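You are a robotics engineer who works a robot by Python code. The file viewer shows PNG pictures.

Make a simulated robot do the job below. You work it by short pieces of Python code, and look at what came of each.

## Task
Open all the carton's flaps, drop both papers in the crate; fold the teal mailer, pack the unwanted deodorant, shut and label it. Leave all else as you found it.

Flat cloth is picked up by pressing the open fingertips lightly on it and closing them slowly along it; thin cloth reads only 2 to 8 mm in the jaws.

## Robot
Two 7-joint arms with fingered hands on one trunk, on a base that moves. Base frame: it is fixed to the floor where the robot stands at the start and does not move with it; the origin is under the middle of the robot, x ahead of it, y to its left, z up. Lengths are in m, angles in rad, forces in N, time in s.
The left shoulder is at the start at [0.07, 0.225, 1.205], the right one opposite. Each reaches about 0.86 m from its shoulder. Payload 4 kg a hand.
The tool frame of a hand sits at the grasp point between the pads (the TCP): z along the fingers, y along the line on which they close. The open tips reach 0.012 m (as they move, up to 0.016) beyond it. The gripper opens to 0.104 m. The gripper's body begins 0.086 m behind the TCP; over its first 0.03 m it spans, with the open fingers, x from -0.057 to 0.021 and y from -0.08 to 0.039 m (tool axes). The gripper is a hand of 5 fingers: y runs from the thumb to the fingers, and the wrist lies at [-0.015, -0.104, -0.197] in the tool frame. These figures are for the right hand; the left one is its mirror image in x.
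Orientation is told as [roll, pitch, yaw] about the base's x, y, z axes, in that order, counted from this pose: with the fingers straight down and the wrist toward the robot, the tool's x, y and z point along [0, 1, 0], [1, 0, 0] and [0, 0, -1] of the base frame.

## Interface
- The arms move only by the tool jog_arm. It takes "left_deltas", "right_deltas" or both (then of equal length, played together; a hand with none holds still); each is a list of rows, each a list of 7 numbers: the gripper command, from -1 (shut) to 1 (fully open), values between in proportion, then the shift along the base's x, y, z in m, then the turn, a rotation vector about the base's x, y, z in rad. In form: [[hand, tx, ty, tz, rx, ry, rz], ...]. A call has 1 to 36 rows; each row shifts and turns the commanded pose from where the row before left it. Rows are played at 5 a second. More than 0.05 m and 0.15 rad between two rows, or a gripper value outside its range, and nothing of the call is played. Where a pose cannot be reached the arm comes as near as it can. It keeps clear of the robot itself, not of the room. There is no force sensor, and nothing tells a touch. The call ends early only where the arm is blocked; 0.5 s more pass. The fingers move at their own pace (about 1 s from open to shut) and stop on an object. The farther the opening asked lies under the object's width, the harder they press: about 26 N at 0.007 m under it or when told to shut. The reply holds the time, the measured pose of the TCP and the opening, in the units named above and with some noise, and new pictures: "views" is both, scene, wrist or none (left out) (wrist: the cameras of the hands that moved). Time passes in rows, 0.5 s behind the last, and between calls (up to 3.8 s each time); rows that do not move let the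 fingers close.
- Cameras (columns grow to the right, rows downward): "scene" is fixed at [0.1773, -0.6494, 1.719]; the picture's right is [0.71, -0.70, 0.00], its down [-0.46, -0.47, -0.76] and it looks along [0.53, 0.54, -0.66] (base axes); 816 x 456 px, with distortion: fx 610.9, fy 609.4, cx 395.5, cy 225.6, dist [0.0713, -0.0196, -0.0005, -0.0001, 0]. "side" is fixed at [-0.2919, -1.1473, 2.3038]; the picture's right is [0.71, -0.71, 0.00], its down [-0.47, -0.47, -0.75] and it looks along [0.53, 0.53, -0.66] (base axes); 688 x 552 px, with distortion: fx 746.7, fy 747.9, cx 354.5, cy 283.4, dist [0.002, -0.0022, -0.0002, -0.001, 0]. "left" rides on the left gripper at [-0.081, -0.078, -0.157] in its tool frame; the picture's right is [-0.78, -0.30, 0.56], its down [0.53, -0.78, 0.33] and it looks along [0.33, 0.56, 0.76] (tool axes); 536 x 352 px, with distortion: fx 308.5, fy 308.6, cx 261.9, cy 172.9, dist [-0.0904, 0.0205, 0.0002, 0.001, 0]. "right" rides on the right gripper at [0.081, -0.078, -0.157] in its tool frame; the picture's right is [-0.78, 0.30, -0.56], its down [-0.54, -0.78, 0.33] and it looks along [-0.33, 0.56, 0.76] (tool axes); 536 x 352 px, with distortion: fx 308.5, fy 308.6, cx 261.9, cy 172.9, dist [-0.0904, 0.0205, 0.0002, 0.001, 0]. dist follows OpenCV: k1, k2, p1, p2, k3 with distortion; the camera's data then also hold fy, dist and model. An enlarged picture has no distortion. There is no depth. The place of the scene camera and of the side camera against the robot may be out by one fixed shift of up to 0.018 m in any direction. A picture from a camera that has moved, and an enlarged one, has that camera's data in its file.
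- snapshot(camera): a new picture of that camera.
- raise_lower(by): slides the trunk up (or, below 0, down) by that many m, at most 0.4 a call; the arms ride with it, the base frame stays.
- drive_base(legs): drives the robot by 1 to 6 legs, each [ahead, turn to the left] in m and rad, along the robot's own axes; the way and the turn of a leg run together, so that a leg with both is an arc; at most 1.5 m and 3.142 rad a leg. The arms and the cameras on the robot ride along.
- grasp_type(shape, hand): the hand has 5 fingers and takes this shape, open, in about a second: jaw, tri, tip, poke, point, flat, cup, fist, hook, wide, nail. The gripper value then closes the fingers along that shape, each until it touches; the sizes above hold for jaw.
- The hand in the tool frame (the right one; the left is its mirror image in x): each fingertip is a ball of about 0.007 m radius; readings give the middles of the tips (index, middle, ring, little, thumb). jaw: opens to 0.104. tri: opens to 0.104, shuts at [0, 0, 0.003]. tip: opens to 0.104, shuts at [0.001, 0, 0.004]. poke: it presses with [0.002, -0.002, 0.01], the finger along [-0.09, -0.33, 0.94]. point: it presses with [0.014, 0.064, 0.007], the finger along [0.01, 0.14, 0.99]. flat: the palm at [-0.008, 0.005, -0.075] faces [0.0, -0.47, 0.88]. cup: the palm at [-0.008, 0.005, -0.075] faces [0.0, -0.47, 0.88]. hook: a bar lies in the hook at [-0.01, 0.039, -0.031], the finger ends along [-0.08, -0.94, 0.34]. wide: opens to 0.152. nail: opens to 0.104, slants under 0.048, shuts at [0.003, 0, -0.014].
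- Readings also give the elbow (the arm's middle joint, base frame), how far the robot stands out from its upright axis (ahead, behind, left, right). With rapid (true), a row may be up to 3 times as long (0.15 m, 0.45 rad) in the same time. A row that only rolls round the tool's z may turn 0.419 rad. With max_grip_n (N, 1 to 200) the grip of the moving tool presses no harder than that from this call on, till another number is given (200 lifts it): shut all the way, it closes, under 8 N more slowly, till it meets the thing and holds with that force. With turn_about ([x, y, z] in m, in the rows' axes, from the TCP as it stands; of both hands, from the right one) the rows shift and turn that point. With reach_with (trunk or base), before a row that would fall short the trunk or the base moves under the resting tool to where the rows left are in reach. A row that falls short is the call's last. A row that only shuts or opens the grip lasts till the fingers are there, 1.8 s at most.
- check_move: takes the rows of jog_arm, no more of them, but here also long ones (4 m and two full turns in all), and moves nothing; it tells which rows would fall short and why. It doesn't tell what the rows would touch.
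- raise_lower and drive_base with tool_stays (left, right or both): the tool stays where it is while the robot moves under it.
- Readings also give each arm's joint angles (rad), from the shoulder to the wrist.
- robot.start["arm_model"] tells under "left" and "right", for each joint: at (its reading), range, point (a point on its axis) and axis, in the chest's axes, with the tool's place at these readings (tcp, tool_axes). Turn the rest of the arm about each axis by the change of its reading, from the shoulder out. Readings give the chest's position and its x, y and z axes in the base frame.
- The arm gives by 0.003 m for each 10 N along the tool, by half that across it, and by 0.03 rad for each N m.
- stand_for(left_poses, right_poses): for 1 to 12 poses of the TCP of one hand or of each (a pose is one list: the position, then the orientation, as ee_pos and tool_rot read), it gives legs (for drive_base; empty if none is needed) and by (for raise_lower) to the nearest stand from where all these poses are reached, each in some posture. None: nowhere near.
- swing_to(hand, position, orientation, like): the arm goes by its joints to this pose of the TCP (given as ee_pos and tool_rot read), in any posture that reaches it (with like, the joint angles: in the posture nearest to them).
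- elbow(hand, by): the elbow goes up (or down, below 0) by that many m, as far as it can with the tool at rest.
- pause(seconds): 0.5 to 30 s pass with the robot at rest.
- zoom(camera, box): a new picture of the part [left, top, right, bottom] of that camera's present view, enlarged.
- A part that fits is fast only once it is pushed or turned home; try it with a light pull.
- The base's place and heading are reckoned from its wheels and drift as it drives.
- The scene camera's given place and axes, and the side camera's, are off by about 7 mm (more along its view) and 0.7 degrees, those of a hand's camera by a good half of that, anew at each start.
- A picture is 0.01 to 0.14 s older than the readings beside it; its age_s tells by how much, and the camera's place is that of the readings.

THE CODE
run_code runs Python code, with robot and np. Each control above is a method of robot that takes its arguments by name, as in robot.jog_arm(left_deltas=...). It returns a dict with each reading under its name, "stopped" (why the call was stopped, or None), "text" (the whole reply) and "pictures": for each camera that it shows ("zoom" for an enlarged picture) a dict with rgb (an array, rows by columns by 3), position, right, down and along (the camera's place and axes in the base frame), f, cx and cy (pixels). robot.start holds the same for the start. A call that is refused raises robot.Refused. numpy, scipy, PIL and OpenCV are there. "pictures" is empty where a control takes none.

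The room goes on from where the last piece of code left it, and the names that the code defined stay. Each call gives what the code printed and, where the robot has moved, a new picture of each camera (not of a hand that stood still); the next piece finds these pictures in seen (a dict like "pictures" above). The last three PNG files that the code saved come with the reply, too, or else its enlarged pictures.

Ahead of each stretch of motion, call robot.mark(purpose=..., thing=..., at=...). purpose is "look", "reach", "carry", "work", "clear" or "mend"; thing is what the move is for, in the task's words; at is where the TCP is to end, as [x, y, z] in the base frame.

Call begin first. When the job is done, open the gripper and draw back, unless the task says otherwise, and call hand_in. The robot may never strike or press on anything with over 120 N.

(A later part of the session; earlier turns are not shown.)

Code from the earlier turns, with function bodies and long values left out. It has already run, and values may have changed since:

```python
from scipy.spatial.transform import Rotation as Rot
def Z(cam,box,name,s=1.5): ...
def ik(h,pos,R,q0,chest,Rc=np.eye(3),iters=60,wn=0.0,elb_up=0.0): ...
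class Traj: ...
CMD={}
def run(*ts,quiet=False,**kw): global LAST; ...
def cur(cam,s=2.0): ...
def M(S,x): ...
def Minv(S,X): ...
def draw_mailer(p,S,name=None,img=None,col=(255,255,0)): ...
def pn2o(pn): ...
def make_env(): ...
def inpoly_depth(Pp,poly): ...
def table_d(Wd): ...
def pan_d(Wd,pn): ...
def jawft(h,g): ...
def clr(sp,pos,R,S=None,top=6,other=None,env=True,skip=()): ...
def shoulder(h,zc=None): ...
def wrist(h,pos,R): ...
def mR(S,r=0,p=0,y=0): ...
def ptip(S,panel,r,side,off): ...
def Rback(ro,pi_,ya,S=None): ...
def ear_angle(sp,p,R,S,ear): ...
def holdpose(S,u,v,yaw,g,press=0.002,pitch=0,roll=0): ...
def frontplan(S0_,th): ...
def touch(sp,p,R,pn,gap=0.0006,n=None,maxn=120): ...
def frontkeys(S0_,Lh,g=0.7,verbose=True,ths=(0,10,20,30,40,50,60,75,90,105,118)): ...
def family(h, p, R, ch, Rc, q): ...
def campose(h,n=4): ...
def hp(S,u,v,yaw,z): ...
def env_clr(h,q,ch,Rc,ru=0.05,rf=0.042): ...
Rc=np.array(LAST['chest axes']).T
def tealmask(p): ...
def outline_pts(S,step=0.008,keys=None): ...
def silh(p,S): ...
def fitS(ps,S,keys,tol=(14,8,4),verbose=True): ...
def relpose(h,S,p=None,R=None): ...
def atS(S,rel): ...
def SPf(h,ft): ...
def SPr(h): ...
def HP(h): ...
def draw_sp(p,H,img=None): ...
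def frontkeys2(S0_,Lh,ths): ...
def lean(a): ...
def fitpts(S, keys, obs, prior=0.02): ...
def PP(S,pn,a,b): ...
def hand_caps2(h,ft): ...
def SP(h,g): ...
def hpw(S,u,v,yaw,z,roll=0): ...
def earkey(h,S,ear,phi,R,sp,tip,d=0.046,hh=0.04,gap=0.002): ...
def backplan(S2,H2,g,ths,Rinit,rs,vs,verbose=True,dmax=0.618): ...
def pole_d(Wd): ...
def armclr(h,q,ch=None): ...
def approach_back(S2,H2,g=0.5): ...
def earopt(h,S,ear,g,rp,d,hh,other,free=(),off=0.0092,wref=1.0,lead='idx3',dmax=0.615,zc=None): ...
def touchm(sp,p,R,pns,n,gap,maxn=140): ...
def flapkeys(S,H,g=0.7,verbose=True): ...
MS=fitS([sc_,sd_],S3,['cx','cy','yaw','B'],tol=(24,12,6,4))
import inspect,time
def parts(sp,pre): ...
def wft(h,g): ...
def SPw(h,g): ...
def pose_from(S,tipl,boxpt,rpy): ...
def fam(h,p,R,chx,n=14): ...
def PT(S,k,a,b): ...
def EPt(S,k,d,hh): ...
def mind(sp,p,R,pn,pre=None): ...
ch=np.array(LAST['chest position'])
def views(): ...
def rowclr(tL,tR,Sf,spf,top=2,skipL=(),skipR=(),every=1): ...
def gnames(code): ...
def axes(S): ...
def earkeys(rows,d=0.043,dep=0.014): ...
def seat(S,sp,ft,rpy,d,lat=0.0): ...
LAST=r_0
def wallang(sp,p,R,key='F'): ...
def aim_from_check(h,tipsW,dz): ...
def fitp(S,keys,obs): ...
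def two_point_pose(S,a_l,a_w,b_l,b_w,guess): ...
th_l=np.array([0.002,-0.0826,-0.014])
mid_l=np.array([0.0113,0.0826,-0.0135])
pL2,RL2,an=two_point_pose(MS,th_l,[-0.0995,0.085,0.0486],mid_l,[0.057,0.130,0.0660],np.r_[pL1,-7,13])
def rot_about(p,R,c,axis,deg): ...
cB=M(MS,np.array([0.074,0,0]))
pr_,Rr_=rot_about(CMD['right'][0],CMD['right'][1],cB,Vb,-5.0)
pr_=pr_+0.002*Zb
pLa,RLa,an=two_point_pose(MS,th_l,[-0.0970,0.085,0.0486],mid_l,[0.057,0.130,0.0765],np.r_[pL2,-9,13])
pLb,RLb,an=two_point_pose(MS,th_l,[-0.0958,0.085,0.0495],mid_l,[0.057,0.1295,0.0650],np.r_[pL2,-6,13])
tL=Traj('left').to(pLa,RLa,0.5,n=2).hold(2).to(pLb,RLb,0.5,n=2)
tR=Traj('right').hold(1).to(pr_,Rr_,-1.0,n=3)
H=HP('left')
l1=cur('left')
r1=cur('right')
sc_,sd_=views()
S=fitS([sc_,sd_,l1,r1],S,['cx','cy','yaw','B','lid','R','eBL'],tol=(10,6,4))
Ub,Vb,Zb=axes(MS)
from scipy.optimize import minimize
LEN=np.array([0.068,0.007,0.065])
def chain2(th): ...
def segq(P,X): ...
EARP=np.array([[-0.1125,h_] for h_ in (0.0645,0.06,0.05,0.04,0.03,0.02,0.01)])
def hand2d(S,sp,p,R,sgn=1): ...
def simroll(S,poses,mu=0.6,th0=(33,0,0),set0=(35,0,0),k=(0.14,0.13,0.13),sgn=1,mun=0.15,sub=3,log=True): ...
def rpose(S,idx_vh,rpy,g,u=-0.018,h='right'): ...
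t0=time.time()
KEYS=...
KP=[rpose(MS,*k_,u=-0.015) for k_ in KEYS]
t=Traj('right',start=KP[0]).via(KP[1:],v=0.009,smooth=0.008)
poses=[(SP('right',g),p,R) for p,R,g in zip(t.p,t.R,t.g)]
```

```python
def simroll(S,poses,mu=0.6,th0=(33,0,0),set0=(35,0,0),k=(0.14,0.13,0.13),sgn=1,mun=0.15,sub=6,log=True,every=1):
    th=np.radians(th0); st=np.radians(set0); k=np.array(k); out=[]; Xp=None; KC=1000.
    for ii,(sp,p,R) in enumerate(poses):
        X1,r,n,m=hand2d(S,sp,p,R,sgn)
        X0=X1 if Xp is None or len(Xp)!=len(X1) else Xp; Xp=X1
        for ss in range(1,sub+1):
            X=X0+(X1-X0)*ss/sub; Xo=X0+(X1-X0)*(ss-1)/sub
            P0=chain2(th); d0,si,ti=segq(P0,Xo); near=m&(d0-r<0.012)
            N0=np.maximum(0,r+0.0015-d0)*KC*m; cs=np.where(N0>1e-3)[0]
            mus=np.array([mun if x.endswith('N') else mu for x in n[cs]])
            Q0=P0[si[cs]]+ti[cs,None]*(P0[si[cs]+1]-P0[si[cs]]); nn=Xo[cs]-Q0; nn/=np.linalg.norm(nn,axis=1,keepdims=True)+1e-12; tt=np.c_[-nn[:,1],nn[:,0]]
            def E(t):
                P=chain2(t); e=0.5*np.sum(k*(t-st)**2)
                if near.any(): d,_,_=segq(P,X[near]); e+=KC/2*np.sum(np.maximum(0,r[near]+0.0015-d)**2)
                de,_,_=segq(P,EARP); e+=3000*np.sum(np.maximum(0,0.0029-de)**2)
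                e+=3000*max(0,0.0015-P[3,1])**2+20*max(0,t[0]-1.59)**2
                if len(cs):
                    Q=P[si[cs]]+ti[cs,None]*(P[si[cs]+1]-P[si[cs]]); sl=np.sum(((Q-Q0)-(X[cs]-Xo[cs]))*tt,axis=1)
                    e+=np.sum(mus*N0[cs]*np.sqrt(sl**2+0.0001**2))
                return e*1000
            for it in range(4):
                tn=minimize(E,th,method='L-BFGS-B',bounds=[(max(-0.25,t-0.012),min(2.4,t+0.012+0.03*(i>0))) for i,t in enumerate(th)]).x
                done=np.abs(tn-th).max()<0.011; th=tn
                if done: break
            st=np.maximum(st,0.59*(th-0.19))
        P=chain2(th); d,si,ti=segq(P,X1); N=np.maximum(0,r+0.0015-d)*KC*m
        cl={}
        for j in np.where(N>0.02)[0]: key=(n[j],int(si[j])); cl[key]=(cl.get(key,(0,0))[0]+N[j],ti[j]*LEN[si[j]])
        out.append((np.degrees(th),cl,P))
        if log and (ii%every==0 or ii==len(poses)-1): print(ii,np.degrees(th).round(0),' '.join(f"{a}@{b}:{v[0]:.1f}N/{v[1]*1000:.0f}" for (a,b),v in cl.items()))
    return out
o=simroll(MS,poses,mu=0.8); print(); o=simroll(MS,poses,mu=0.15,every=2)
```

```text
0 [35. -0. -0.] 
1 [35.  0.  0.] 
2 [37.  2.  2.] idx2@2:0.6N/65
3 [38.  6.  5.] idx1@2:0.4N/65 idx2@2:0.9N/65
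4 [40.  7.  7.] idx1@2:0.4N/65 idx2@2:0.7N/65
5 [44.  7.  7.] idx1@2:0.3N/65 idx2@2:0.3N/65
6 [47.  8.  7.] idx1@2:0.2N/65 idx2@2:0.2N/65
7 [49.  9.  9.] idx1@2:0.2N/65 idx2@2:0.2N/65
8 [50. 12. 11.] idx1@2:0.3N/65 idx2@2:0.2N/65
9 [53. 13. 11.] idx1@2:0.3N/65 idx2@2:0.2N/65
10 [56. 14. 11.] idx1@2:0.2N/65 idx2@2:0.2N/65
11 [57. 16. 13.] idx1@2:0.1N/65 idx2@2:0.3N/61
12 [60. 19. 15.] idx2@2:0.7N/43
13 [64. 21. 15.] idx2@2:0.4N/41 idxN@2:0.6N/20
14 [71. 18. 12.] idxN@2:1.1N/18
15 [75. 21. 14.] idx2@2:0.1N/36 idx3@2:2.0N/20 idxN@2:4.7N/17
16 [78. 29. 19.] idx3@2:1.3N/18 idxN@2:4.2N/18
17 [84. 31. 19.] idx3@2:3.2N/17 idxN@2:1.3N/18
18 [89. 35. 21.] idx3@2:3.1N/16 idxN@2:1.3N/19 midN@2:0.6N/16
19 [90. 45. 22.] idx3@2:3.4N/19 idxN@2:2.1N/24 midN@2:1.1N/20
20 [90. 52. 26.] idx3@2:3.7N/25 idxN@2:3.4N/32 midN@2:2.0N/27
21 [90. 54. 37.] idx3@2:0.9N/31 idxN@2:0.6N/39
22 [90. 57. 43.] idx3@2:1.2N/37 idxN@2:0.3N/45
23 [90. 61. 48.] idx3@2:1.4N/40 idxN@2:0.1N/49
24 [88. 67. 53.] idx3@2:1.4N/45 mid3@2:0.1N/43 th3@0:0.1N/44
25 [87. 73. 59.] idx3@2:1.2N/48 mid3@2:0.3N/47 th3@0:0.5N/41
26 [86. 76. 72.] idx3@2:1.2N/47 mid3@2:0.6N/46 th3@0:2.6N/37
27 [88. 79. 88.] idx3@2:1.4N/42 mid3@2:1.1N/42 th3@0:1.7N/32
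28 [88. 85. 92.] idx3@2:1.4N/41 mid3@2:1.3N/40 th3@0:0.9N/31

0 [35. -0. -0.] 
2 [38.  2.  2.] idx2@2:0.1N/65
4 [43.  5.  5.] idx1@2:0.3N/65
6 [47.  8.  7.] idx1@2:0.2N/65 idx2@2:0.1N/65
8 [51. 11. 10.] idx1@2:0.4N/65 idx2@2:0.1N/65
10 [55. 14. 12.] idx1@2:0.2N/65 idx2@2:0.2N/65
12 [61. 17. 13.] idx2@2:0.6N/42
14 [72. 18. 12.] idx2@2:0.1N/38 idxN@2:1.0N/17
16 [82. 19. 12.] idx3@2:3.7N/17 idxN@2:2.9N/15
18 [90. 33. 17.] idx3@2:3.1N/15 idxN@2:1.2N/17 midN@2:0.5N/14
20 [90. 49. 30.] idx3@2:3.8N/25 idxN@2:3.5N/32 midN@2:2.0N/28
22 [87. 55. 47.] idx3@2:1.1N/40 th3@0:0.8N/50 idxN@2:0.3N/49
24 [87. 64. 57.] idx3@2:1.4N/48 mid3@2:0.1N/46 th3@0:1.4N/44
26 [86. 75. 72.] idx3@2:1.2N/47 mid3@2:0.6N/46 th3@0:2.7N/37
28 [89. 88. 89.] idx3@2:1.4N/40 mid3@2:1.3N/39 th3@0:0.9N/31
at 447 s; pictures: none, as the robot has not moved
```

```python
KEYS=[((-0.250,0.047),(-5,-20,45),-0.7),((-0.212,0.080),(-8,-24,55),-0.7),((-0.176,0.097),(-12,-28,65),-0.7),((-0.140,0.103),(-15,-31,73),-0.55),((-0.110,0.097),(-16,-33,78),-0.25),((-0.089,0.088),(-16,-33,81),-0.14),((-0.073,0.078),(-14,-30,84),-0.15),((-0.067,0.061),(-10,-17,87),-0.14),((-0.070,0.045),(-6,-6,90),-0.24),((-0.083,0.033),(-4,0,90),-0.52),((-0.100,0.029),(-3,0,90),-0.84)]
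KP=[rpose(MS,*k_,u=-0.015) for k_ in KEYS]
t=Traj('right',start=KP[0]).via(KP[1:],v=0.009,smooth=0.008)
for kk,dv,dh,mu in (((0.14,0.13,0.13),0,0,0.5),((0.19,0.06,0.06),-0.003,0.003,0.2),((0.12,0.25,0.25),0.003,-0.003,0.8)):
    poses=[(SP('right',g),p+dv*Vb+dh*Zb,R) for p,R,g in zip(t.p,t.R,t.g)]
    o=simroll(MS,poses,mu=mu,k=kk,log=False)
    print([tuple(x[0].round(0).astype(int).tolist()) for x in o[::4]], 'maxN',round(max(sum(v[0] for v in x[1].values()) for x in o),1))
HL=HP('left')
gE=-0.7; spE=SP('right',gE); RE_=mR(MS,-8,0,90)
Tin=dict(MS); Tin.update(eFR=96,eBR=96,R=33); Tout=dict(MS); Tout.update(eFR=73,eBR=72,R=20)
for v_ in (-0.165,-0.158,-0.14,-0.134,-0.128):
    p=M(MS,np.array([-0.010,v_,0.049])); print(v_,clr(spE,p,RE_,Tout if v_<-0.15 else Tin,top=5,other=HL))
```

```text
[(35, 0, 0), (43, 5, 4), (52, 10, 9), (61, 18, 14), (75, 28, 20), (77, 52, 43), (88, 65, 54), (89, 87, 90)] maxN 6.1
[(35, 0, 0), (39, 7, 6), (43, 18, 15), (47, 31, 25), (44, 51, 45), (35, 73, 61), (29, 82, 73), (19, 84, 82)] maxN 7.4
[(35, -2, -2), (59, -12, -13), (58, 6, 6), (69, 9, 9), (90, 7, 6), (90, 49, 30), (90, 66, 53), (90, 86, 87)] maxN 12.7
-0.165 -0.4 eBR ring2- | 0.3 eFR idx2- | 1.4 eBR ring3- | 2.2 eFR idx3- | 3.1 eFR mid2-
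-0.158 -6.4 eFR idx2- | -4.6 eFR idx3- | -3.5 eBR ring3- | -2.2 eBR ring2+ | 1.2 eFR mid2+
-0.14 -1.1 eFR idx2- | -0.7 eBR ring2- | 1.1 eBR ring3- | 1.9 eFR idx3- | 3.0 eFR mid2-
-0.134 -6.4 eFR idx2- | -4.1 eFR idx3- | -3.5 eBR ring2- | -3.0 eBR ring3- | -0.5 eFR mid2-
-0.128 -7.8 eFR idx2+ | -7.7 eFR idx3- | -7.1 eBR ring3- | -2.8 eBR lit3- | -2.0 eBR litN-
at 447 s; pictures: none, as the robot has not moved
```

```python
def bx(u,v,h): return M(MS,np.array([u,v,h]))
pc0,Rc0,gc0=KP[0]; pcatch=pc0-0.007*Vb
tR=Traj('right').hold(1,g=-0.62)
p_=CMD['right'][0]
tR.via([(p_+0.035*Zb-0.012*Ub,mR(MS,-20,4,90),-0.62),(bx(-0.005,-0.145,0.098),mR(MS,-12,1,90),-0.7),(bx(-0.010,-0.172,0.08),RE_,-0.7),(bx(-0.010,-0.170,0.050),RE_,-0.7)],v=0.018,smooth=0.012)
tR.via([(bx(-0.010,-0.137,0.050),RE_,-0.7)],v=0.012).hold(1)
n1=len(tR.p)
tR.via([(bx(-0.010,-0.150,0.085),RE_,-0.7),(bx(-0.016,-0.20,0.118),mR(MS,-7,-6,72),-0.7),(bx(-0.022,-0.262,0.105),mR(MS,-5,-15,52),-0.7),(pcatch,Rc0,-0.7)],v=0.024,smooth=0.02)
print(n1,len(tR.p))
Tf=dict(MS); Tf.update(eFR=86,eBR=86,R=33)
for i in range(len(tR.p)): print(i,Minv(MS,tR.p[i]).round(3),clr(SP('right',tR.g[i]),tR.p[i],tR.R[i],Tout if 3<i<n1-3 else (MS if i<=3 else Tf),top=2,other=HL))
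q=np.array(LAST['right_joint angles'])
for i in range(0,len(tR.p),2):
    q=ik('right',tR.p[i],tR.R[i],q,ch,Rc); q=q[0] if isinstance(q,tuple) else q
    print(armclr('right',q,ch),end=' ')
r=fam('right',pcatch,Rc0,ch,10); print([ (q.round(2).tolist(),armclr('right',q,ch)) for q,e_ in (r[:1]+r[-1:])])
```

```text
16 27
0 [ 0.017 -0.115  0.039] -1.8 eBR th3- | -0.2 eBR mid3+
1 [ 0.017 -0.115  0.039] 2.7 eFR th2- | 7.3 eFR th3-
2 [ 0.014 -0.115  0.048] 4.7 eFR th2- | 7.2 eFR th3-
3 [ 0.008 -0.115  0.064] 9.4 eBR th3- | 10.3 eBR mid3+
4 [ 0.003 -0.121  0.078] 15.4 eBR th3- | 17.1 eBR thN-
5 [-0.001 -0.134  0.089] 22.8 eBR midN+ | 23.1 eBR ringN+
6 [-0.005 -0.147  0.094] 21.3 eFR idxN+ | 24.3 eFR idx3+
7 [-0.008 -0.162  0.087] 18.8 eFR idxN- | 22.1 eFR idx3-
8 [-0.01  -0.17   0.075] 19.0 eFR idxN- | 19.8 eFR idx3-
9 [-0.01  -0.171  0.058] 8.6 eFR idx2- | 9.9 eBR ring2-
10 [-0.01 -0.17  0.05] 3.7 eBR ring2- | 5.3 eFR idx2-
11 [-0.01  -0.164  0.05 ] -0.5 eFR idx2- | -0.1 eBR ring2-
12 [-0.01  -0.153  0.05 ] -8.0 eFR idx2+ | -7.5 eFR idx3-
13 [-0.01  -0.142  0.05 ] -8.3 eFR idx2- | -6.5 eFR idx3-
14 [-0.01  -0.137  0.05 ] -7.0 eFR idx3- | -6.5 eBR ring3-
15 [-0.01  -0.137  0.05 ] -7.0 eFR idx3- | -6.5 eBR ring3-
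16 [-0.01  -0.141  0.062] -0.3 eFR idx3- | 1.0 eFR idx2-
17 [-0.01  -0.152  0.081] 17.2 eFR idxN- | 19.0 eFR idx3-
18 [-0.012 -0.167  0.096] 30.0 R2 thN+ | 32.8 R2 th3+
19 [-0.014 -0.186  0.108] 29.6 R2 thN+ | 32.4 R2 th3+
20 [-0.016 -0.205  0.115] 25.0 R2 thN+ | 27.7 R2 th3+
21 [-0.018 -0.225  0.113] 22.3 R2 thN+ | 23.1 R2 th3+
22 [-0.02  -0.245  0.108] 21.9 R2 midN+ | 22.1 R2 idxN+
23 [-0.022 -0.26   0.098] 12.7 R2 idxN+ | 16.1 R2 idx3+
24 [-0.022 -0.266  0.079] 10.1 R2 idx3- | 11.6 R2 idxN-
25 [-0.022 -0.27   0.056] 7.4 R2 idx2- | 8.5 pole wrist+
26 [-0.022 -0.272  0.046] 4.7 pole wrist+ | 8.5 R2 idx2-
(107, 216) (103, 225) (90, 260) (71, 289) (65, 285) (72, 264) (79, 255) (86, 247) (81, 259) (56, 301) (22, 330) (-10, 328) (-19, 307) (-22, 283) [([0.2, 0.64, 0.33, 0.8, 1.58, -1.28, -1.82], (-17, 266)), ([0.2, 0.9, -0.32, 0.8, 2.27, -1.02, -1.93], (-28, 302))]
at 447 s; pictures: none, as the robot has not moved
```

```python
qR=np.array(LAST['right_joint angles'])
def ikq(h,p,R,q):
    r=ik(h,p,R,q,ch,Rc); return r[0] if isinstance(r,tuple) else r
print(ik('right',CMD['right'][0],CMD['right'][1],qR,ch,Rc))
def ev(idx,rp,g,u=-0.015):
    p,R,g=rpose(MS,idx,rp,g,u=u); wd=np.linalg.norm(wrist('right',p,R)-shoulder('right'))
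    if wd>0.618: return '  --  '
    q=ikq('right',p,R,qR); return f"{int(wd*1000)}/{armclr('right',q,ch)[0]:3d}"
for idx,g,pits,yaws in [((-0.25,0.047),-0.7,(0,-15),(0,15,30)),((-0.212,0.08),-0.7,(0,-15),(15,30,45,60)),((-0.176,0.097),-0.7,(-5,-18),(40,60,80)),((-0.14,0.103),-0.3,(-15,-25),(60,75,90)),((-0.11,0.097),0.1,(-22,-30),(70,80,90)),((-0.089,0.088),0.0,(-25,-32),(75,90)),((-0.073,0.078),-0.15,(-25,-30),(75,90))]:
    for pit in pits:
        print(idx,pit,' | '.join(f"y{y}: "+' '.join(ev(idx,(ro,pit,y),g) for ro in (10,0,-10)) for y in yaws))
```

```text
(array([ 0.2162,  0.7065, -0.3144,  1.3073,  1.3759, -1.0481, -1.9234]), np.float64(1.2532497087821165e-05), np.float64(3.5189610863157825e-05), array([ 0.4518, -0.3877,  1.0568]))
(-0.25, 0.047) 0 y0: 532/ 30 508/ 56 489/ 91 | y15: 560/ 13 531/ 30 506/ 56 | y30: 588/  8 556/ 15 528/ 31
(-0.25, 0.047) -15 y0: 532/ 21 506/ 53 487/ 88 | y15: 566/ -6 537/ 17 512/ 45 | y30: 603/-15 571/ -5 543/ 11
(-0.212, 0.08) 0 y15: 519/ 28 490/ 52 466/ 81 | y30: 548/ 19 516/ 33 487/ 53 | y45: 577/ 23 543/ 25 513/ 34 | y60: 603/ 40 570/ 28 539/ 25
(-0.212, 0.08) -15 y15: 522/ 24 493/ 47 469/ 77 | y30: 559/  7 527/ 21 499/ 41 | y45: 596/  5 564/  7 534/ 17 | y60:   --   599/  7 570/  5
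(-0.176, 0.097) -5 y40: 541/ 30 508/ 40 478/ 57 | y60: 582/ 41 549/ 34 519/ 36 | y80: 616/ 74 586/ 50 558/ 37
(-0.176, 0.097) -18 y40: 557/ 18 525/ 26 496/ 43 | y60: 606/ 29 574/ 18 546/ 18 | y80:   --     --   594/ 25
(-0.14, 0.103) -15 y60: 579/ 39 547/ 34 518/ 38 | y75: 613/ 65 583/ 44 556/ 35 | y90:   --   615/ 73 591/ 49
(-0.14, 0.103) -25 y60: 601/ 35 570/ 30 542/ 35 | y75:   --   610/ 42 584/ 31 | y90:   --     --     --  
(-0.11, 0.097) -22 y70: 610/ 61 580/ 47 553/ 46 | y80:   --   606/ 61 581/ 47 | y90:   --     --   606/ 61
(-0.11, 0.097) -30 y70:   --   603/ 51 577/ 42 | y80:   --     --   605/ 52 | y90:   --     --     --  
(-0.089, 0.088) -25 y75:   --   594/ 68 568/ 64 | y90:   --     --   608/ 75
(-0.089, 0.088) -32 y75:   --   614/ 73 589/ 61 | y90:   --     --     --  
(-0.073, 0.078) -25 y75:   --   590/ 82 564/ 80 | y90:   --     --   603/ 87
(-0.073, 0.078) -30 y75:   --   604/ 84 579/ 77 | y90:   --     --     --
at 447 s; pictures: none, as the robot has not moved
```

```python
def armscan(h,t,q=None,fn=None):
    q=np.array(LAST[h+'_joint angles']) if q is None else q; out=[]
    for p,R in zip(t.p,t.R):
        r=ik(h,p,R,q,ch,Rc); q=r[0]
        out.append((armclr(h,q,ch)[0] if h=='right' else env_clr(h,q,ch,Rc)[0]) if r[1]<0.001 else -999)
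    return out,q
KEYS=[((-0.250,0.047),(-2,-8,12),-0.7),((-0.212,0.080),(-3,-10,17),-0.7),((-0.176,0.097),(-4,-12,27),-0.7),((-0.140,0.103),(-5,-18,44),-0.55),((-0.110,0.097),(-3,-27,66),-0.15),((-0.089,0.088),(-5,-31,78),-0.05),((-0.073,0.078),(-8,-30,84),-0.15),((-0.067,0.061),(-8,-17,87),-0.14),((-0.070,0.045),(-6,-6,90),-0.24),((-0.083,0.033),(-4,0,90),-0.52),((-0.100,0.029),(-3,0,90),-0.84)]
KP=[rpose(MS,*k_,u=(-0.005 if i<3 else -0.012)) for i,k_ in enumerate(KEYS)]
pc0,Rc0,gc0=KP[0]; pcatch=pc0-0.008*Vb
tR=Traj('right').hold(1,g=-0.62)
p_=CMD['right'][0]
tR.via([(p_+0.035*Zb-0.012*Ub,mR(MS,-20,4,90),-0.62),(bx(-0.005,-0.145,0.098),mR(MS,-12,1,90),-0.7),(bx(-0.010,-0.172,0.08),RE_,-0.7),(bx(-0.010,-0.170,0.050),RE_,-0.7)],v=0.018,smooth=0.012)
tR.via([(bx(-0.010,-0.137,0.050),RE_,-0.7)],v=0.012).hold(1)
n1=len(tR.p)
tR.via([(bx(-0.010,-0.145,0.085),mR(MS,-8,0,85),-0.7),(bx(-0.014,-0.165,0.112),mR(MS,-6,0,45),-0.7),(bx(-0.016,-0.225,0.118),mR(MS,-4,-3,18),-0.7),(pcatch+0.05*Zb-0.003*Vb,Rc0,-0.7),(pcatch,Rc0,-0.7)],v=0.024,w=0.14,smooth=0.02)
print(n1,len(tR.p))
for i in range(n1,len(tR.p)): print(i,clr(SP('right',tR.g[i]),tR.p[i],tR.R[i],Tf,top=1,other=HL),end='; ')
c1,q1_=armscan('right',tR); print('\n',c1)
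t=Traj('right',start=KP[0]).via(KP[1:],v=0.009,smooth=0.008)
print(armscan('right',t,q1_)[0])
poses=[(SP('right',g),p,R) for p,R,g in zip(t.p,t.R,t.g)]
o=simroll(MS,poses,mu=0.6,every=2)
print([clr(*ps_,Tf,top=1,other=HL,skip=('R','R1','R2')) for ps_ in poses[::3]])
```

```text
16 32
16 -1.5 eFR idx3-; 17 10.5 eFR idxN-; 18 20.3 eFR idxN-; 19 26.7 eFR idxN-; 20 33.2 eFR idxN-; 21 38.3 wR lit1+; 22 39.4 wR lit1+; 23 ; 24 35.2 R2 thN+; 25 29.2 R2 thN+; 26 25.6 R2 thN+; 27 19.8 R2 idxN+; 28 18.5 R2 idxN+; 29 18.8 R2 idx3-; 30 12.0 R2 idx2-; 31 10.0 R2 idx2-; 
 [107, 107, 103, 97, 89, 80, 71, 66, 65, 69, 72, 74, 79, 84, 86, 86, 81, 74, 69, 66, 64, 64, 65, 62, 57, 52, 48, 34, 21, 20, 30, 34]
[41, 42, 43, 44, 46, 47, 50, 51, 53, 54, 56, 56, 53, 52, 51, 48, 47, 49, 54, 62, 70, 78, 84, 89, 92, 97, 103, 108, 109, 109]
0 [35. -0. -0.] 
2 [38.  2.  2.] idx2@2:0.4N/65
4 [40.  7.  7.] idx1@2:0.5N/65 idx2@2:0.6N/65
6 [48.  8.  7.] idx1@2:0.2N/65 idx2@2:0.1N/65
8 [52. 11. 10.] idx1@2:0.3N/65 idx2@2:0.2N/65
10 [57. 14. 11.] idx2@2:0.4N/65
12 [61. 18. 15.] idx2@2:0.4N/60
14 [68. 21. 16.] idx2@2:0.7N/46
16 [74. 28. 20.] idx3@2:1.7N/28 idxN@2:4.0N/26
18 [82. 33. 23.] idx3@2:2.1N/26 idxN@2:1.8N/27 midN@2:1.3N/22
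20 [76. 50. 41.] idxN@2:1.2N/47
22 [82. 52. 46.] idx3@2:0.6N/43 th3@0:1.3N/53 idxN@2:0.6N/51
24 [89. 60. 49.] idx3@2:1.3N/43 mid3@2:0.1N/40 th3@0:0.2N/47
26 [87. 72. 60.] idx3@2:1.2N/48 mid3@2:0.3N/47 th3@0:1.0N/41
28 [88. 81. 86.] idx3@2:1.3N/42 mid3@2:1.1N/41 th3@0:3.6N/32
29 [89. 86. 91.] idx3@2:1.4N/40 mid3@2:1.3N/39 th3@0:2.5N/30
['', '', '', '', '', '36.0 eFR idxN-', '28.7 eBR ringN+', '13.7 eFR th3-', '-0.3 eFR th3-', '-2.0 eFR th3-']
at 447 s; pictures: none, as the robot has not moved
```

```python
KEYS[0]=((-0.250,0.047),(-5,-8,7),-0.7); KEYS[1]=((-0.212,0.080),(-5,-10,14),-0.7); KEYS[2]=((-0.176,0.097),(-5,-12,25),-0.7)
KP=[rpose(MS,*k_,u=(-0.005 if i<3 else -0.012)) for i,k_ in enumerate(KEYS)]
pc0,Rc0,gc0=KP[0]; pcatch=pc0-0.007*Vb
tR=Traj('right').hold(1,g=-0.62)
tR.via([(p_+0.035*Zb-0.012*Ub,mR(MS,-20,4,90),-0.62),(bx(-0.005,-0.145,0.098),mR(MS,-12,1,90),-0.7),(bx(-0.010,-0.172,0.08),RE_,-0.7),(bx(-0.010,-0.170,0.050),RE_,-0.7)],v=0.018,smooth=0.012)
tR.via([(bx(-0.010,-0.137,0.050),RE_,-0.7)],v=0.012).hold(1)
n1=len(tR.p)
tR.via([(bx(-0.010,-0.145,0.085),mR(MS,-8,0,85),-0.7),(bx(-0.014,-0.165,0.106),mR(MS,-8,0,40),-0.7),(bx(-0.016,-0.225,0.110),mR(MS,-9,-3,8),-0.7),(pcatch+0.045*Zb-0.002*Vb,mR(MS,-9,-8,3),-0.7),(pcatch,Rc0,-0.7)],v=0.024,w=0.14,smooth=0.02)
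print(n1,len(tR.p))
for i in range(n1+6,len(tR.p)): print(i,clr(SP('right',tR.g[i]),tR.p[i],tR.R[i],Tf,top=1,other=HL),end='; ')
c1,q1_=armscan('right',tR); print('\n',c1)
if min(c1)>=40:
    robot.mark(purpose='work',thing='right ears and right side wall of the mailer',at=[float(x) for x in pcatch])
    run(tR,max_grip_n=15)
    print(armclr('right',np.array(LAST['right_joint angles']),ch))
    l1=cur('left'); r1=cur('right'); sc_,sd_=views()
    S=fitS([sc_,sd_,l1,r1],Tf,['cx','cy','yaw','B','lid','R'],tol=(10,6,4))
    draw_mailer(sc_,S,'a.png');draw_mailer(r1,S,'r.png'); draw_mailer(l1,S,'l.png')
```

```text
16 33
22 39.5 wR lit1+; 23 40.0 R2 thN+; 24 36.5 R2 thN+; 25 30.6 R2 thN+; 26 24.8 R2 thN+; 27 20.2 R2 thN+; 28 14.9 R2 idxN+; 29 14.9 R2 idxN-; 30 17.2 R2 idx3-; 31 10.5 R2 idx2-; 32 8.3 R2 idx2-; 
 [107, 107, 103, 97, 89, 80, 71, 66, 65, 69, 72, 74, 79, 84, 86, 86, 82, 75, 69, 67, 66, 68, 71, 73, 74, 75, 77, 79, 74, 64, 55, 50, 50]
TEXT: ["right joints allow a turn about the tool's z of: [3.84, -2.618]"]
t 454.2 stopped None chest [0.344, 0.0581, 1.3011] base [0.3462, 0.0576, -0.084]
  right jaw pos [0.7799, -0.4764, 0.8009] rpy [-5.2 -8.1  3.3] gap 0.0146 err mm [-2.5 -0.5  0.3] deg [-0.2 -0.1 -0. ]
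    q [-0.15, 0.777, 0.038, 1.421, 1.031, -0.571, -0.447] elbow [0.3627, -0.4023, 1.0672]
(50, 252)
{'cx': 0.8183, 'cy': -0.2139, 'yaw': -3.6508, 'B': 83.0029, 'lid': -0.7117, 'R': 32.0561} inliers 364 of 549
at 454 s; pictures: scene, right, side, a.png, r.png, l.png
```

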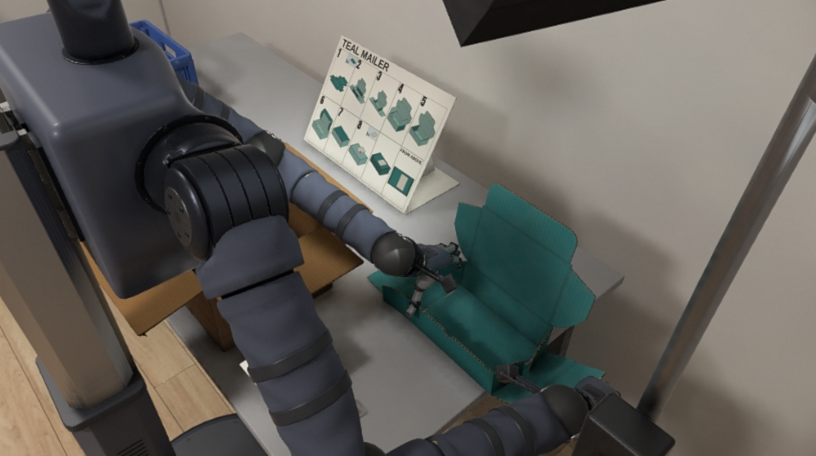

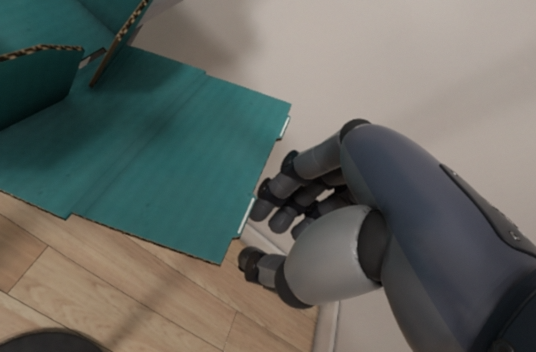

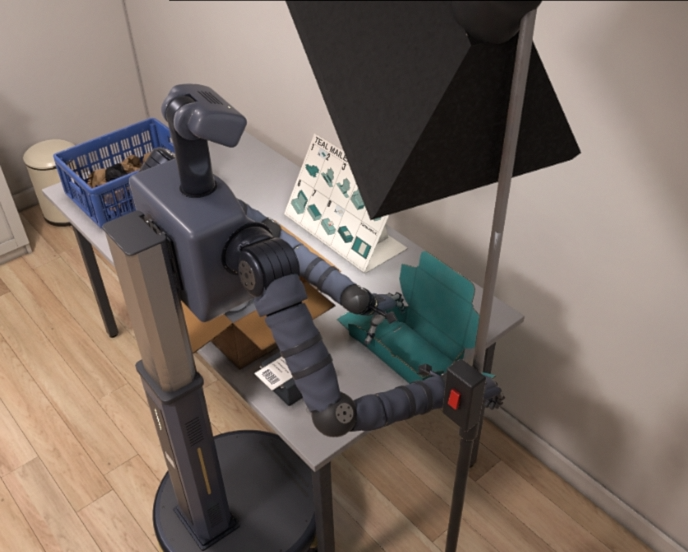

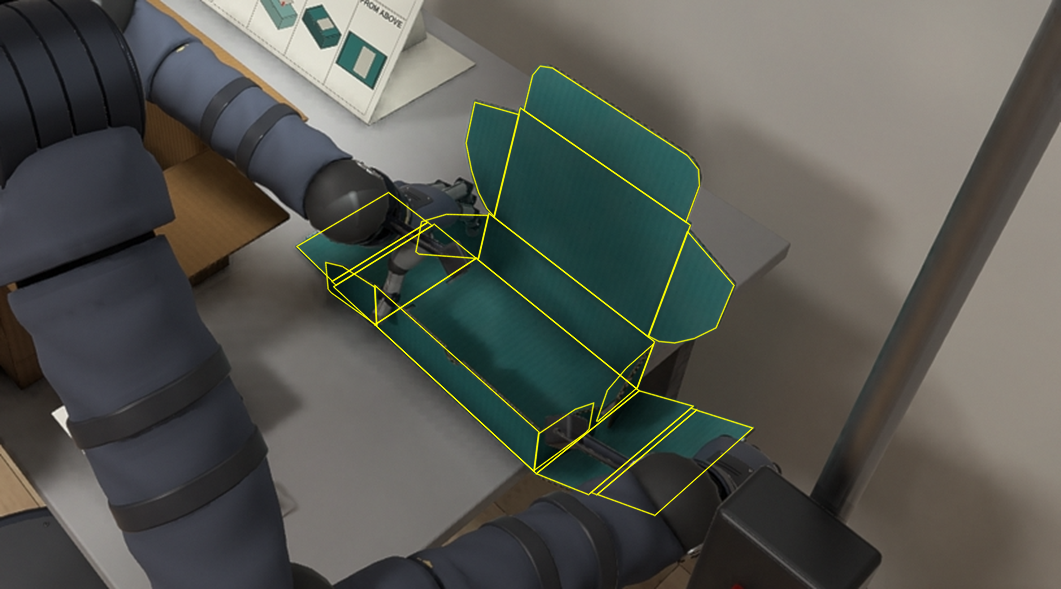

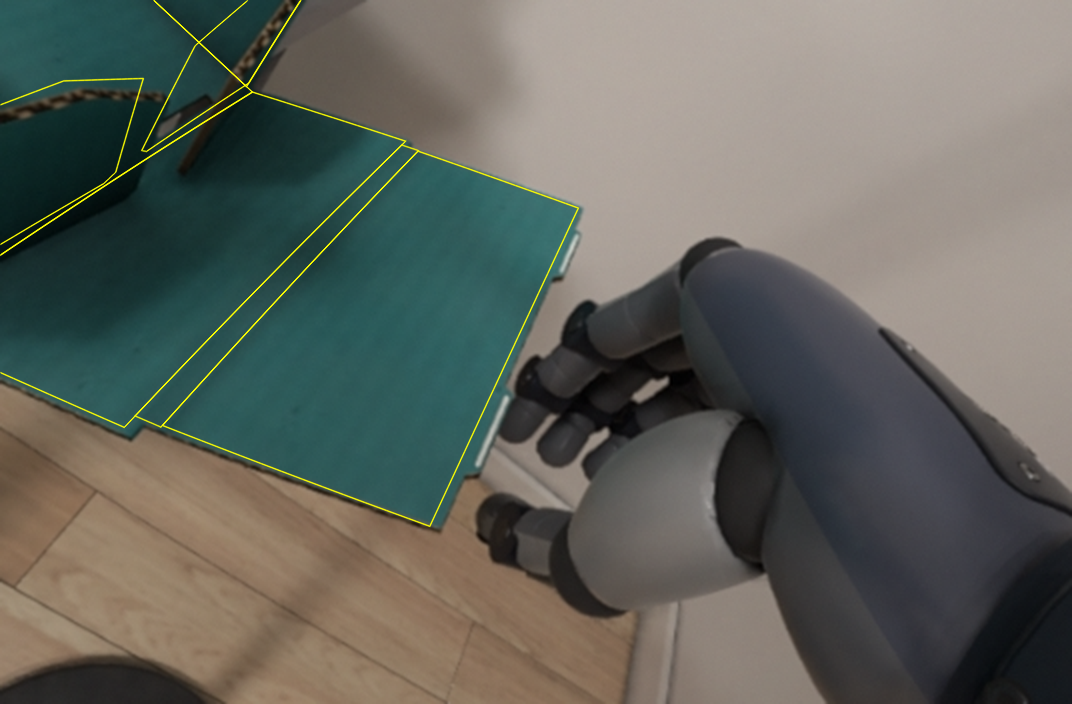

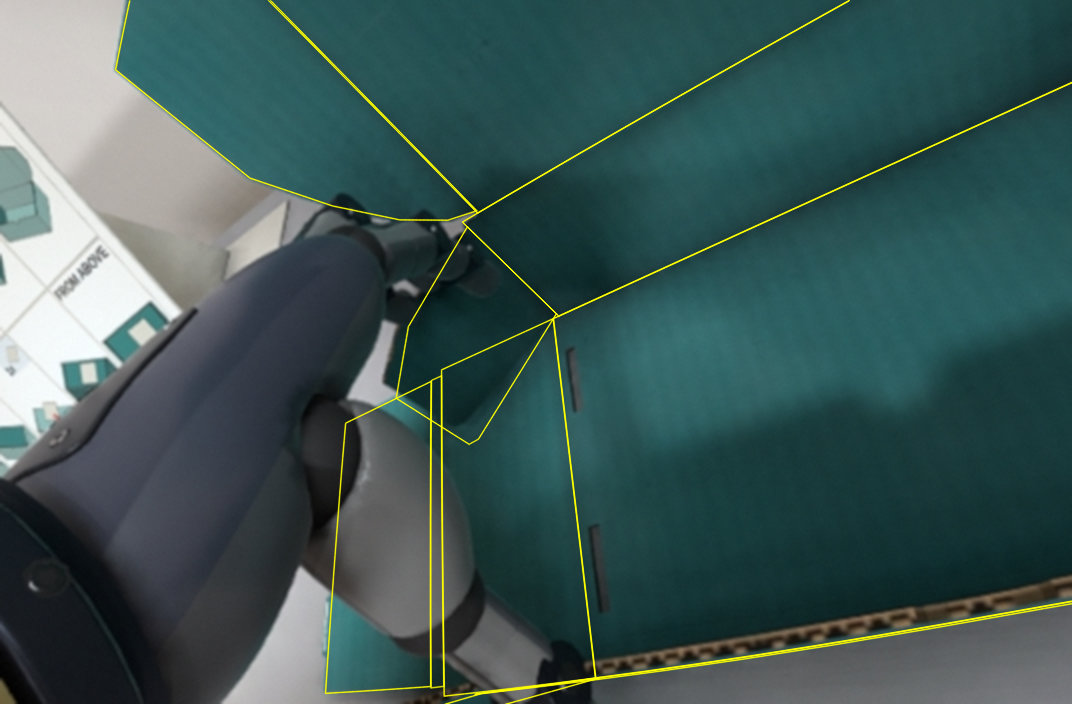

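```python
MS.update(S); MS.update(eBL=46,eFR=78,eBR=77); Ub,Vb,Zb=axes(MS)
KEYS[3]=((-0.142,0.100),(-5,-18,44),-0.55); KEYS[2]=((-0.177,0.095),(-5,-12,25),-0.7); KEYS[1]=((-0.213,0.078),(-5,-10,14),-0.7)
KP=[rpose(MS,*k_,u=(-0.003 if i<3 else -0.008)) for i,k_ in enumerate(KEYS)]
tR=Traj('right').via(KP[:4],v=0.012,smooth=0.008)
print(armscan('right',tR)[0])
robot.mark(purpose='work',thing='right side wall of the mailer',at=[float(x) for x in tR.p[-1]])
run(tR)
l1=cur('left'); r1=cur('right'); sc_,sd_=views()
S=dict(MS); S.update(R=62,R1=20,R2=17,eFR=86,eBR=85)
draw_mailer(sc_,S,'a.png');draw_mailer(r1,S,'r.png'); draw_mailer(sd_,S,'b.png')
```

```text
[51, 55, 56, 57, 58, 59, 59, 59, 59, 56, 51, 48, 48]
TEXT: ["right joints allow a turn about the tool's z of: [2.269, -2.443]"]
t 457.1 stopped None chest [0.3441, 0.0579, 1.3011] base [0.3462, 0.0576, -0.084]
  right jaw pos [0.7863, -0.3716, 0.851] rpy [ -5.1 -18.2  40.3] gap 0.0228 err mm [-4.1  0.2  1.4] deg [ 0.1 -0.2 -0. ]
    q [-0.122, 0.817, 0.01, 1.475, 1.733, -0.827, -1.326] elbow [0.3692, -0.4114, 1.077]
at 457 s; pictures: scene, right, side, a.png, r.png, b.png
```

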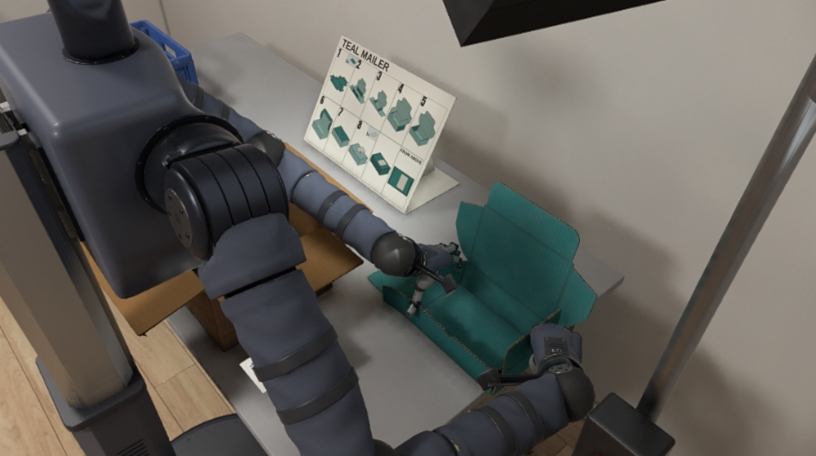

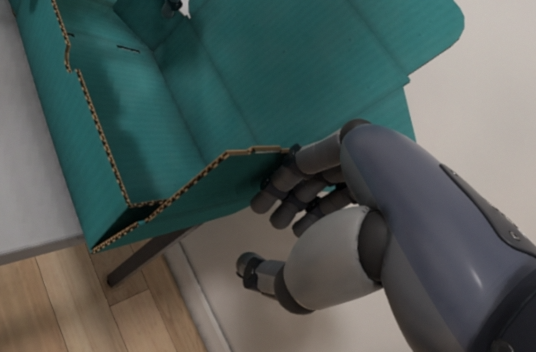

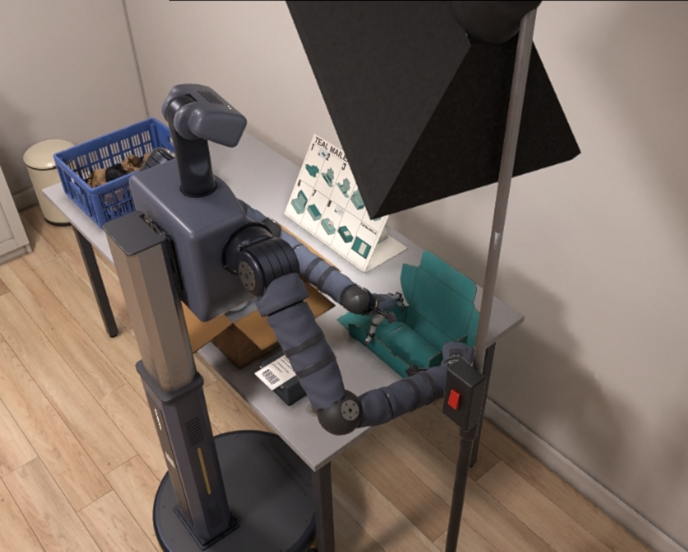

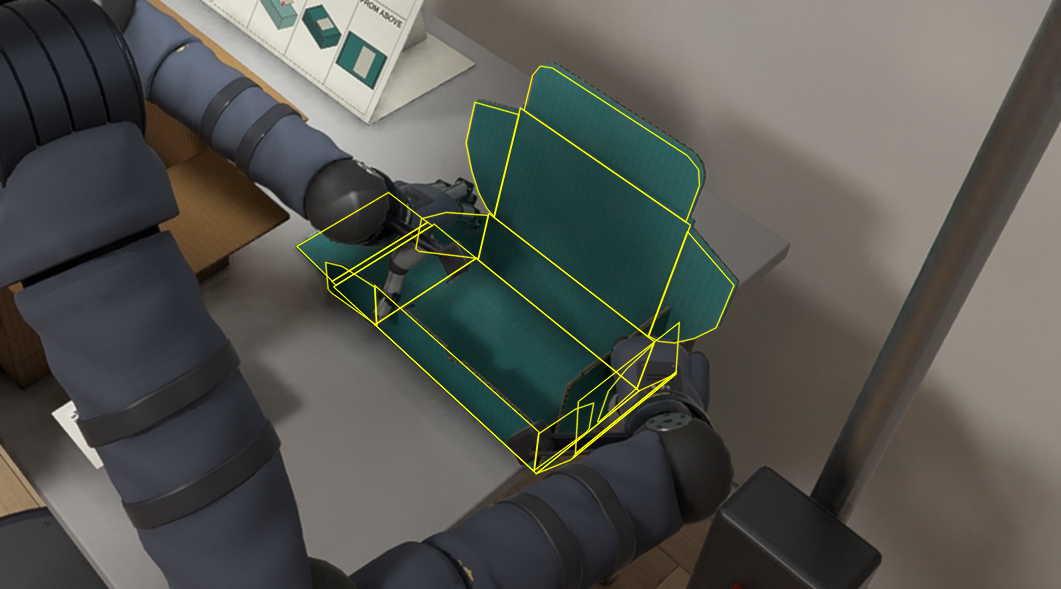

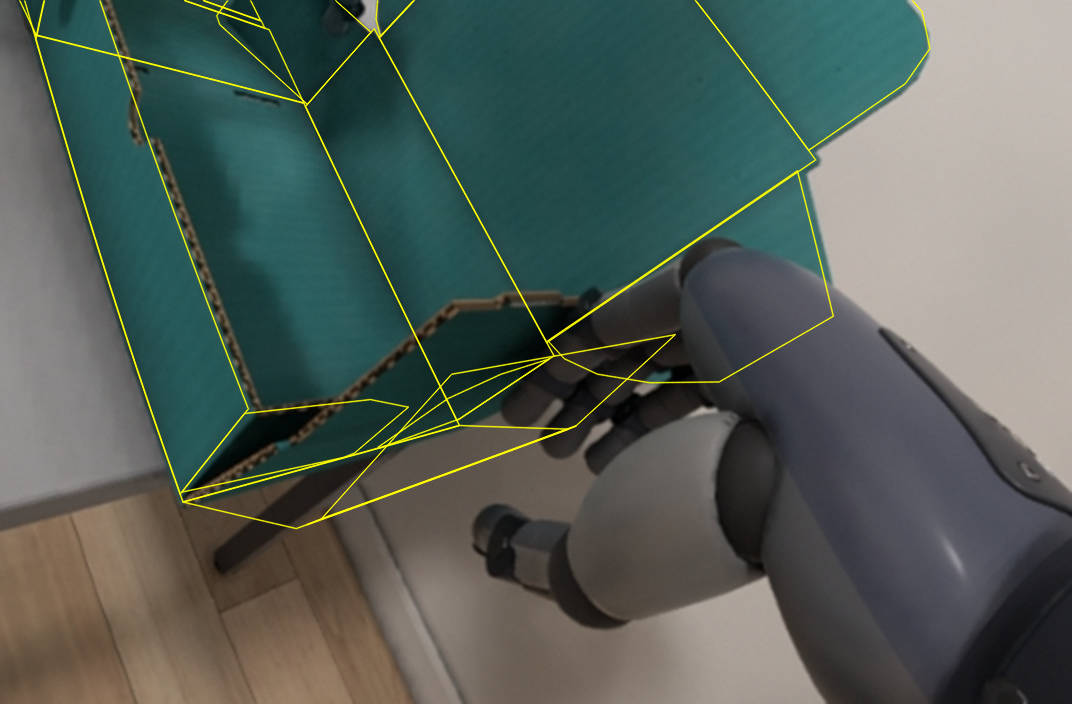

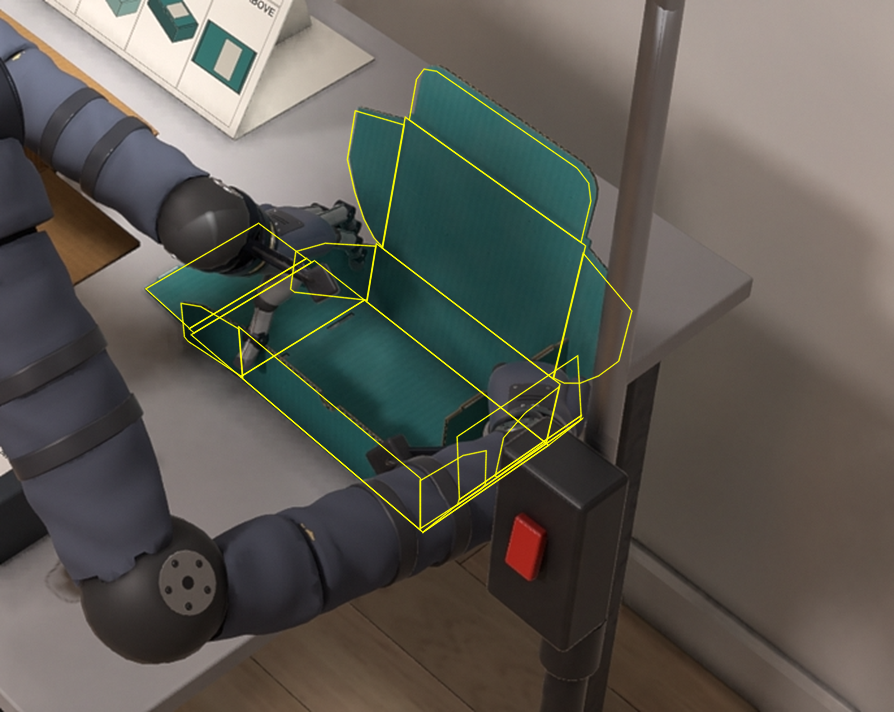

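```python
S=fitS([sc_,sd_,l1],S,['B','lid'],tol=(10,6,4))
print(Minv(S,PT(S,'R',0.068,0.074)),Minv(S,PT(S,'R2',0.065,0.068)))
sg=1 if Minv(S,PT(S,'R',0.068,0.074))[0]<0 else -1
S.update(R=75,R1=10,R2=10)
S=fitp(S,['R','R1','R2'],[(r1,(277,446),'R',0.068,sg*0.074),(r1,(298,441),'R2',0.0,sg*0.070),(r1,(455,304),'R2',0.065,sg*0.068),(sc_,(564,390),'R2',0.065,sg*0.068),(sd_,(446,420),'R2',0.065,sg*0.068),(sc_,(667,311),'R2',0.065,-sg*0.068)])
print(clr(*HP('right'),S,top=6))
H=HP('left'); print([Minv(MS,H[1]+H[2]@f).round(4).tolist() for f in np.array(LAST['left_fingertips'])],LAST['left_ee_pos'])
H=HP('right'); print([Minv(MS,H[1]+H[2]@f).round(4).tolist() for f in np.array(LAST['right_fingertips'])])
draw_mailer(r1,S,'r.png'); Z('scene',[410,235,480,300],'a.png',1.0); Z('left',[170,70,300,220],'b.png',1.2)
```

```text
{'B': 81.6122, 'lid': -0.7716} inliers 276 of 455
[ 0.074  -0.1474  0.06  ] [ 0.068  -0.1382  0.1312]
{'R': np.float64(81.909), 'R1': np.float64(-5.684), 'R2': np.float64(14.831)} [ 0.9 -0.1  5.5 -2.9 -6.5  3.2  4.  -4.1 -0.1  0.2  2.4 -3.1]
-0.5 R2 idx1- | 0.0 R2 idx2- | 3.7 R2 idx3- | 8.5 R2 idxN- | 10.9 R2 mid1- | 11.6 R2 mid2-
[[0.0552, 0.1102, 0.0644], [0.0624, 0.1282, 0.0712], [0.0551, 0.1431, 0.0698], [0.0422, 0.1569, 0.0865], [-0.0939, 0.0874, 0.0583]] [0.8113, -0.1131, 0.8037]
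[[-0.0115, -0.1423, 0.1018], [-0.0008, -0.1548, 0.1018], [0.0092, -0.1667, 0.1079], [0.0178, -0.1778, 0.1215], [-0.0349, -0.1722, 0.0904]]
at 457 s; pictures: r.png, a.png, b.png
```

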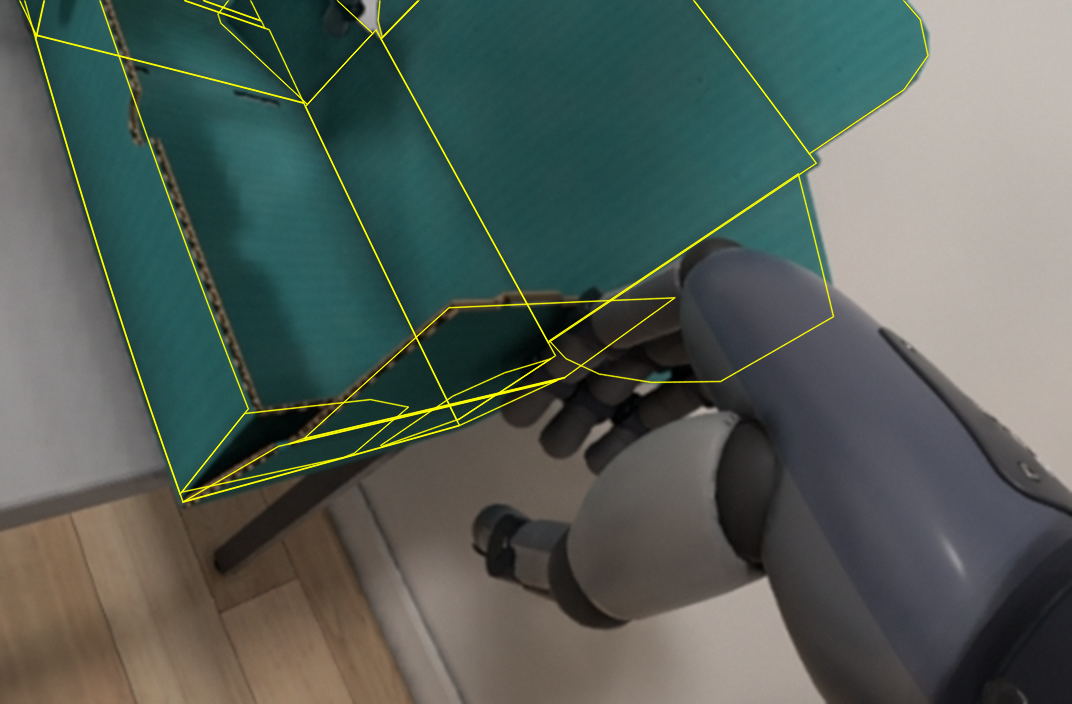

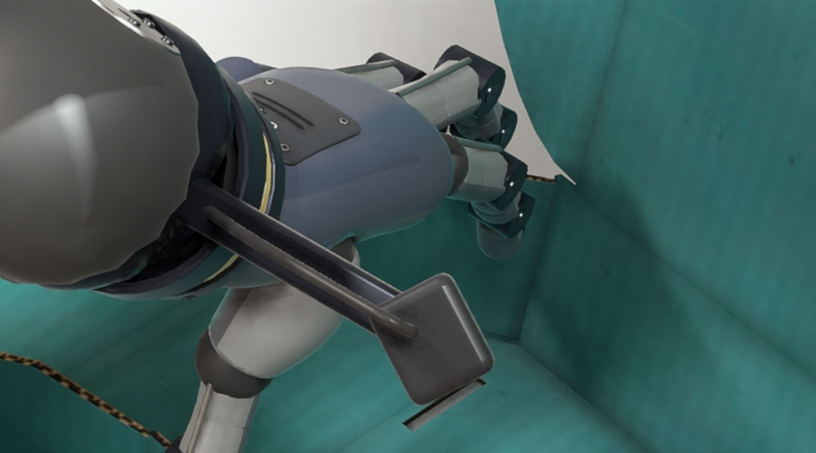

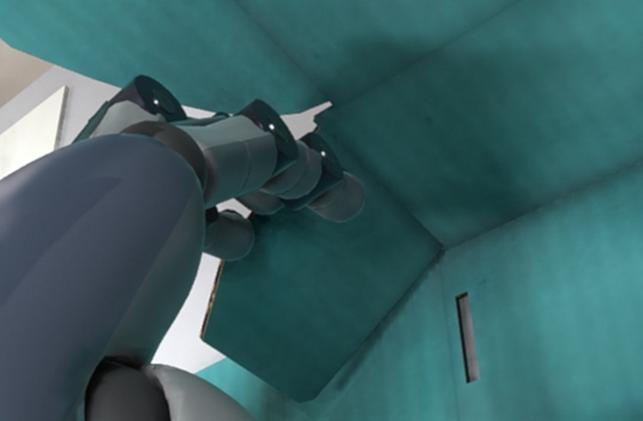

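```python
MS.update(S); MS.update(R1=4,R2=5,eFR=88,eBR=88,F=87.5)
def tipat(phi,s,off=0.0095):
    f=np.radians(phi); H=np.array([-0.1155+0.007*np.sin(f/2),0.068+0.007*np.cos(f/2)])
    return tuple(H+s*np.array([np.sin(f),np.cos(f)])+off*np.array([-np.cos(f),np.sin(f)]))
K2=[((-0.122,0.110),(-5,-20,58),-0.5),(tipat(30,0.038),(-5,-22,70),-0.35),(tipat(60,0.041),(-5,-22,80),-0.12),(tipat(90,0.043),(-4,-20,86),-0.02),(tipat(120,0.046),(-3,-11,89),-0.08)]
KP2=[rpose(MS,*k_,u=-0.014) for k_ in K2]
for (p,R,g) in KP2: print(round(float(np.linalg.norm(wrist('right',p,R)-shoulder('right'))),3),Minv(MS,p+R@np.array(jawft('right',g)[4])).round(3),end=' | ')
tR=Traj('right').via(KP2,v=0.009,smooth=0.008)
print(armscan('right',tR)[0])
poses=[(SP('right',g),p,R) for p,R,g in zip(tR.p,tR.R,tR.g)]
o=simroll(MS,poses,mu=0.6,k=(0.12,0.4,0.4),th0=(82,4,4),set0=(42,0,0),every=2)
print([clr(*ps_,MS,top=1,other=HP('left'),skip=('R','R1','R2')) for ps_ in poses[::2]])
```

```text
0.522 [-0.03  -0.158  0.097] | 0.549 [-0.024 -0.148  0.096] | 0.572 [-0.018 -0.138  0.081] | 0.589 [-0.012 -0.13   0.061] | 0.584 [-0.009 -0.127  0.046] | [49, 47, 44, 44, 45, 51, 57, 65, 71, 79, 86, 91, 97, 100]
0 [81.  6.  6.] idx1@2:0.6N/65
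2 [86.  5.  5.] idx2@2:0.7N/46
4 [90. 10.  9.] idx2@2:0.9N/52 idx3@2:0.6N/36 idxN@2:4.3N/31
6 [90. 25. 17.] idx3@2:1.9N/39 idxN@2:1.4N/38 midN@2:2.2N/35
8 [90. 36. 26.] idx3@2:3.7N/41 mid3@2:1.5N/38 midN@2:2.0N/41
10 [90. 48. 36.] idx3@2:3.6N/42 mid3@2:2.9N/41 idxN@2:1.1N/49 midN@2:1.4N/46
12 [90. 61. 51.] idx3@2:1.2N/44 mid3@2:0.9N/44 idxN@2:0.0N/53 midN@2:2.0N/51
13 [90. 63. 54.] idx3@2:1.4N/46 mid3@2:1.2N/45 midN@2:1.6N/53
['', '', '', '30.3 eFR th3-', '18.6 eFR th3-', '8.5 eFR th3-', '4.2 eFR th3-']
at 457 s; pictures: none, as the robot has not moved
```

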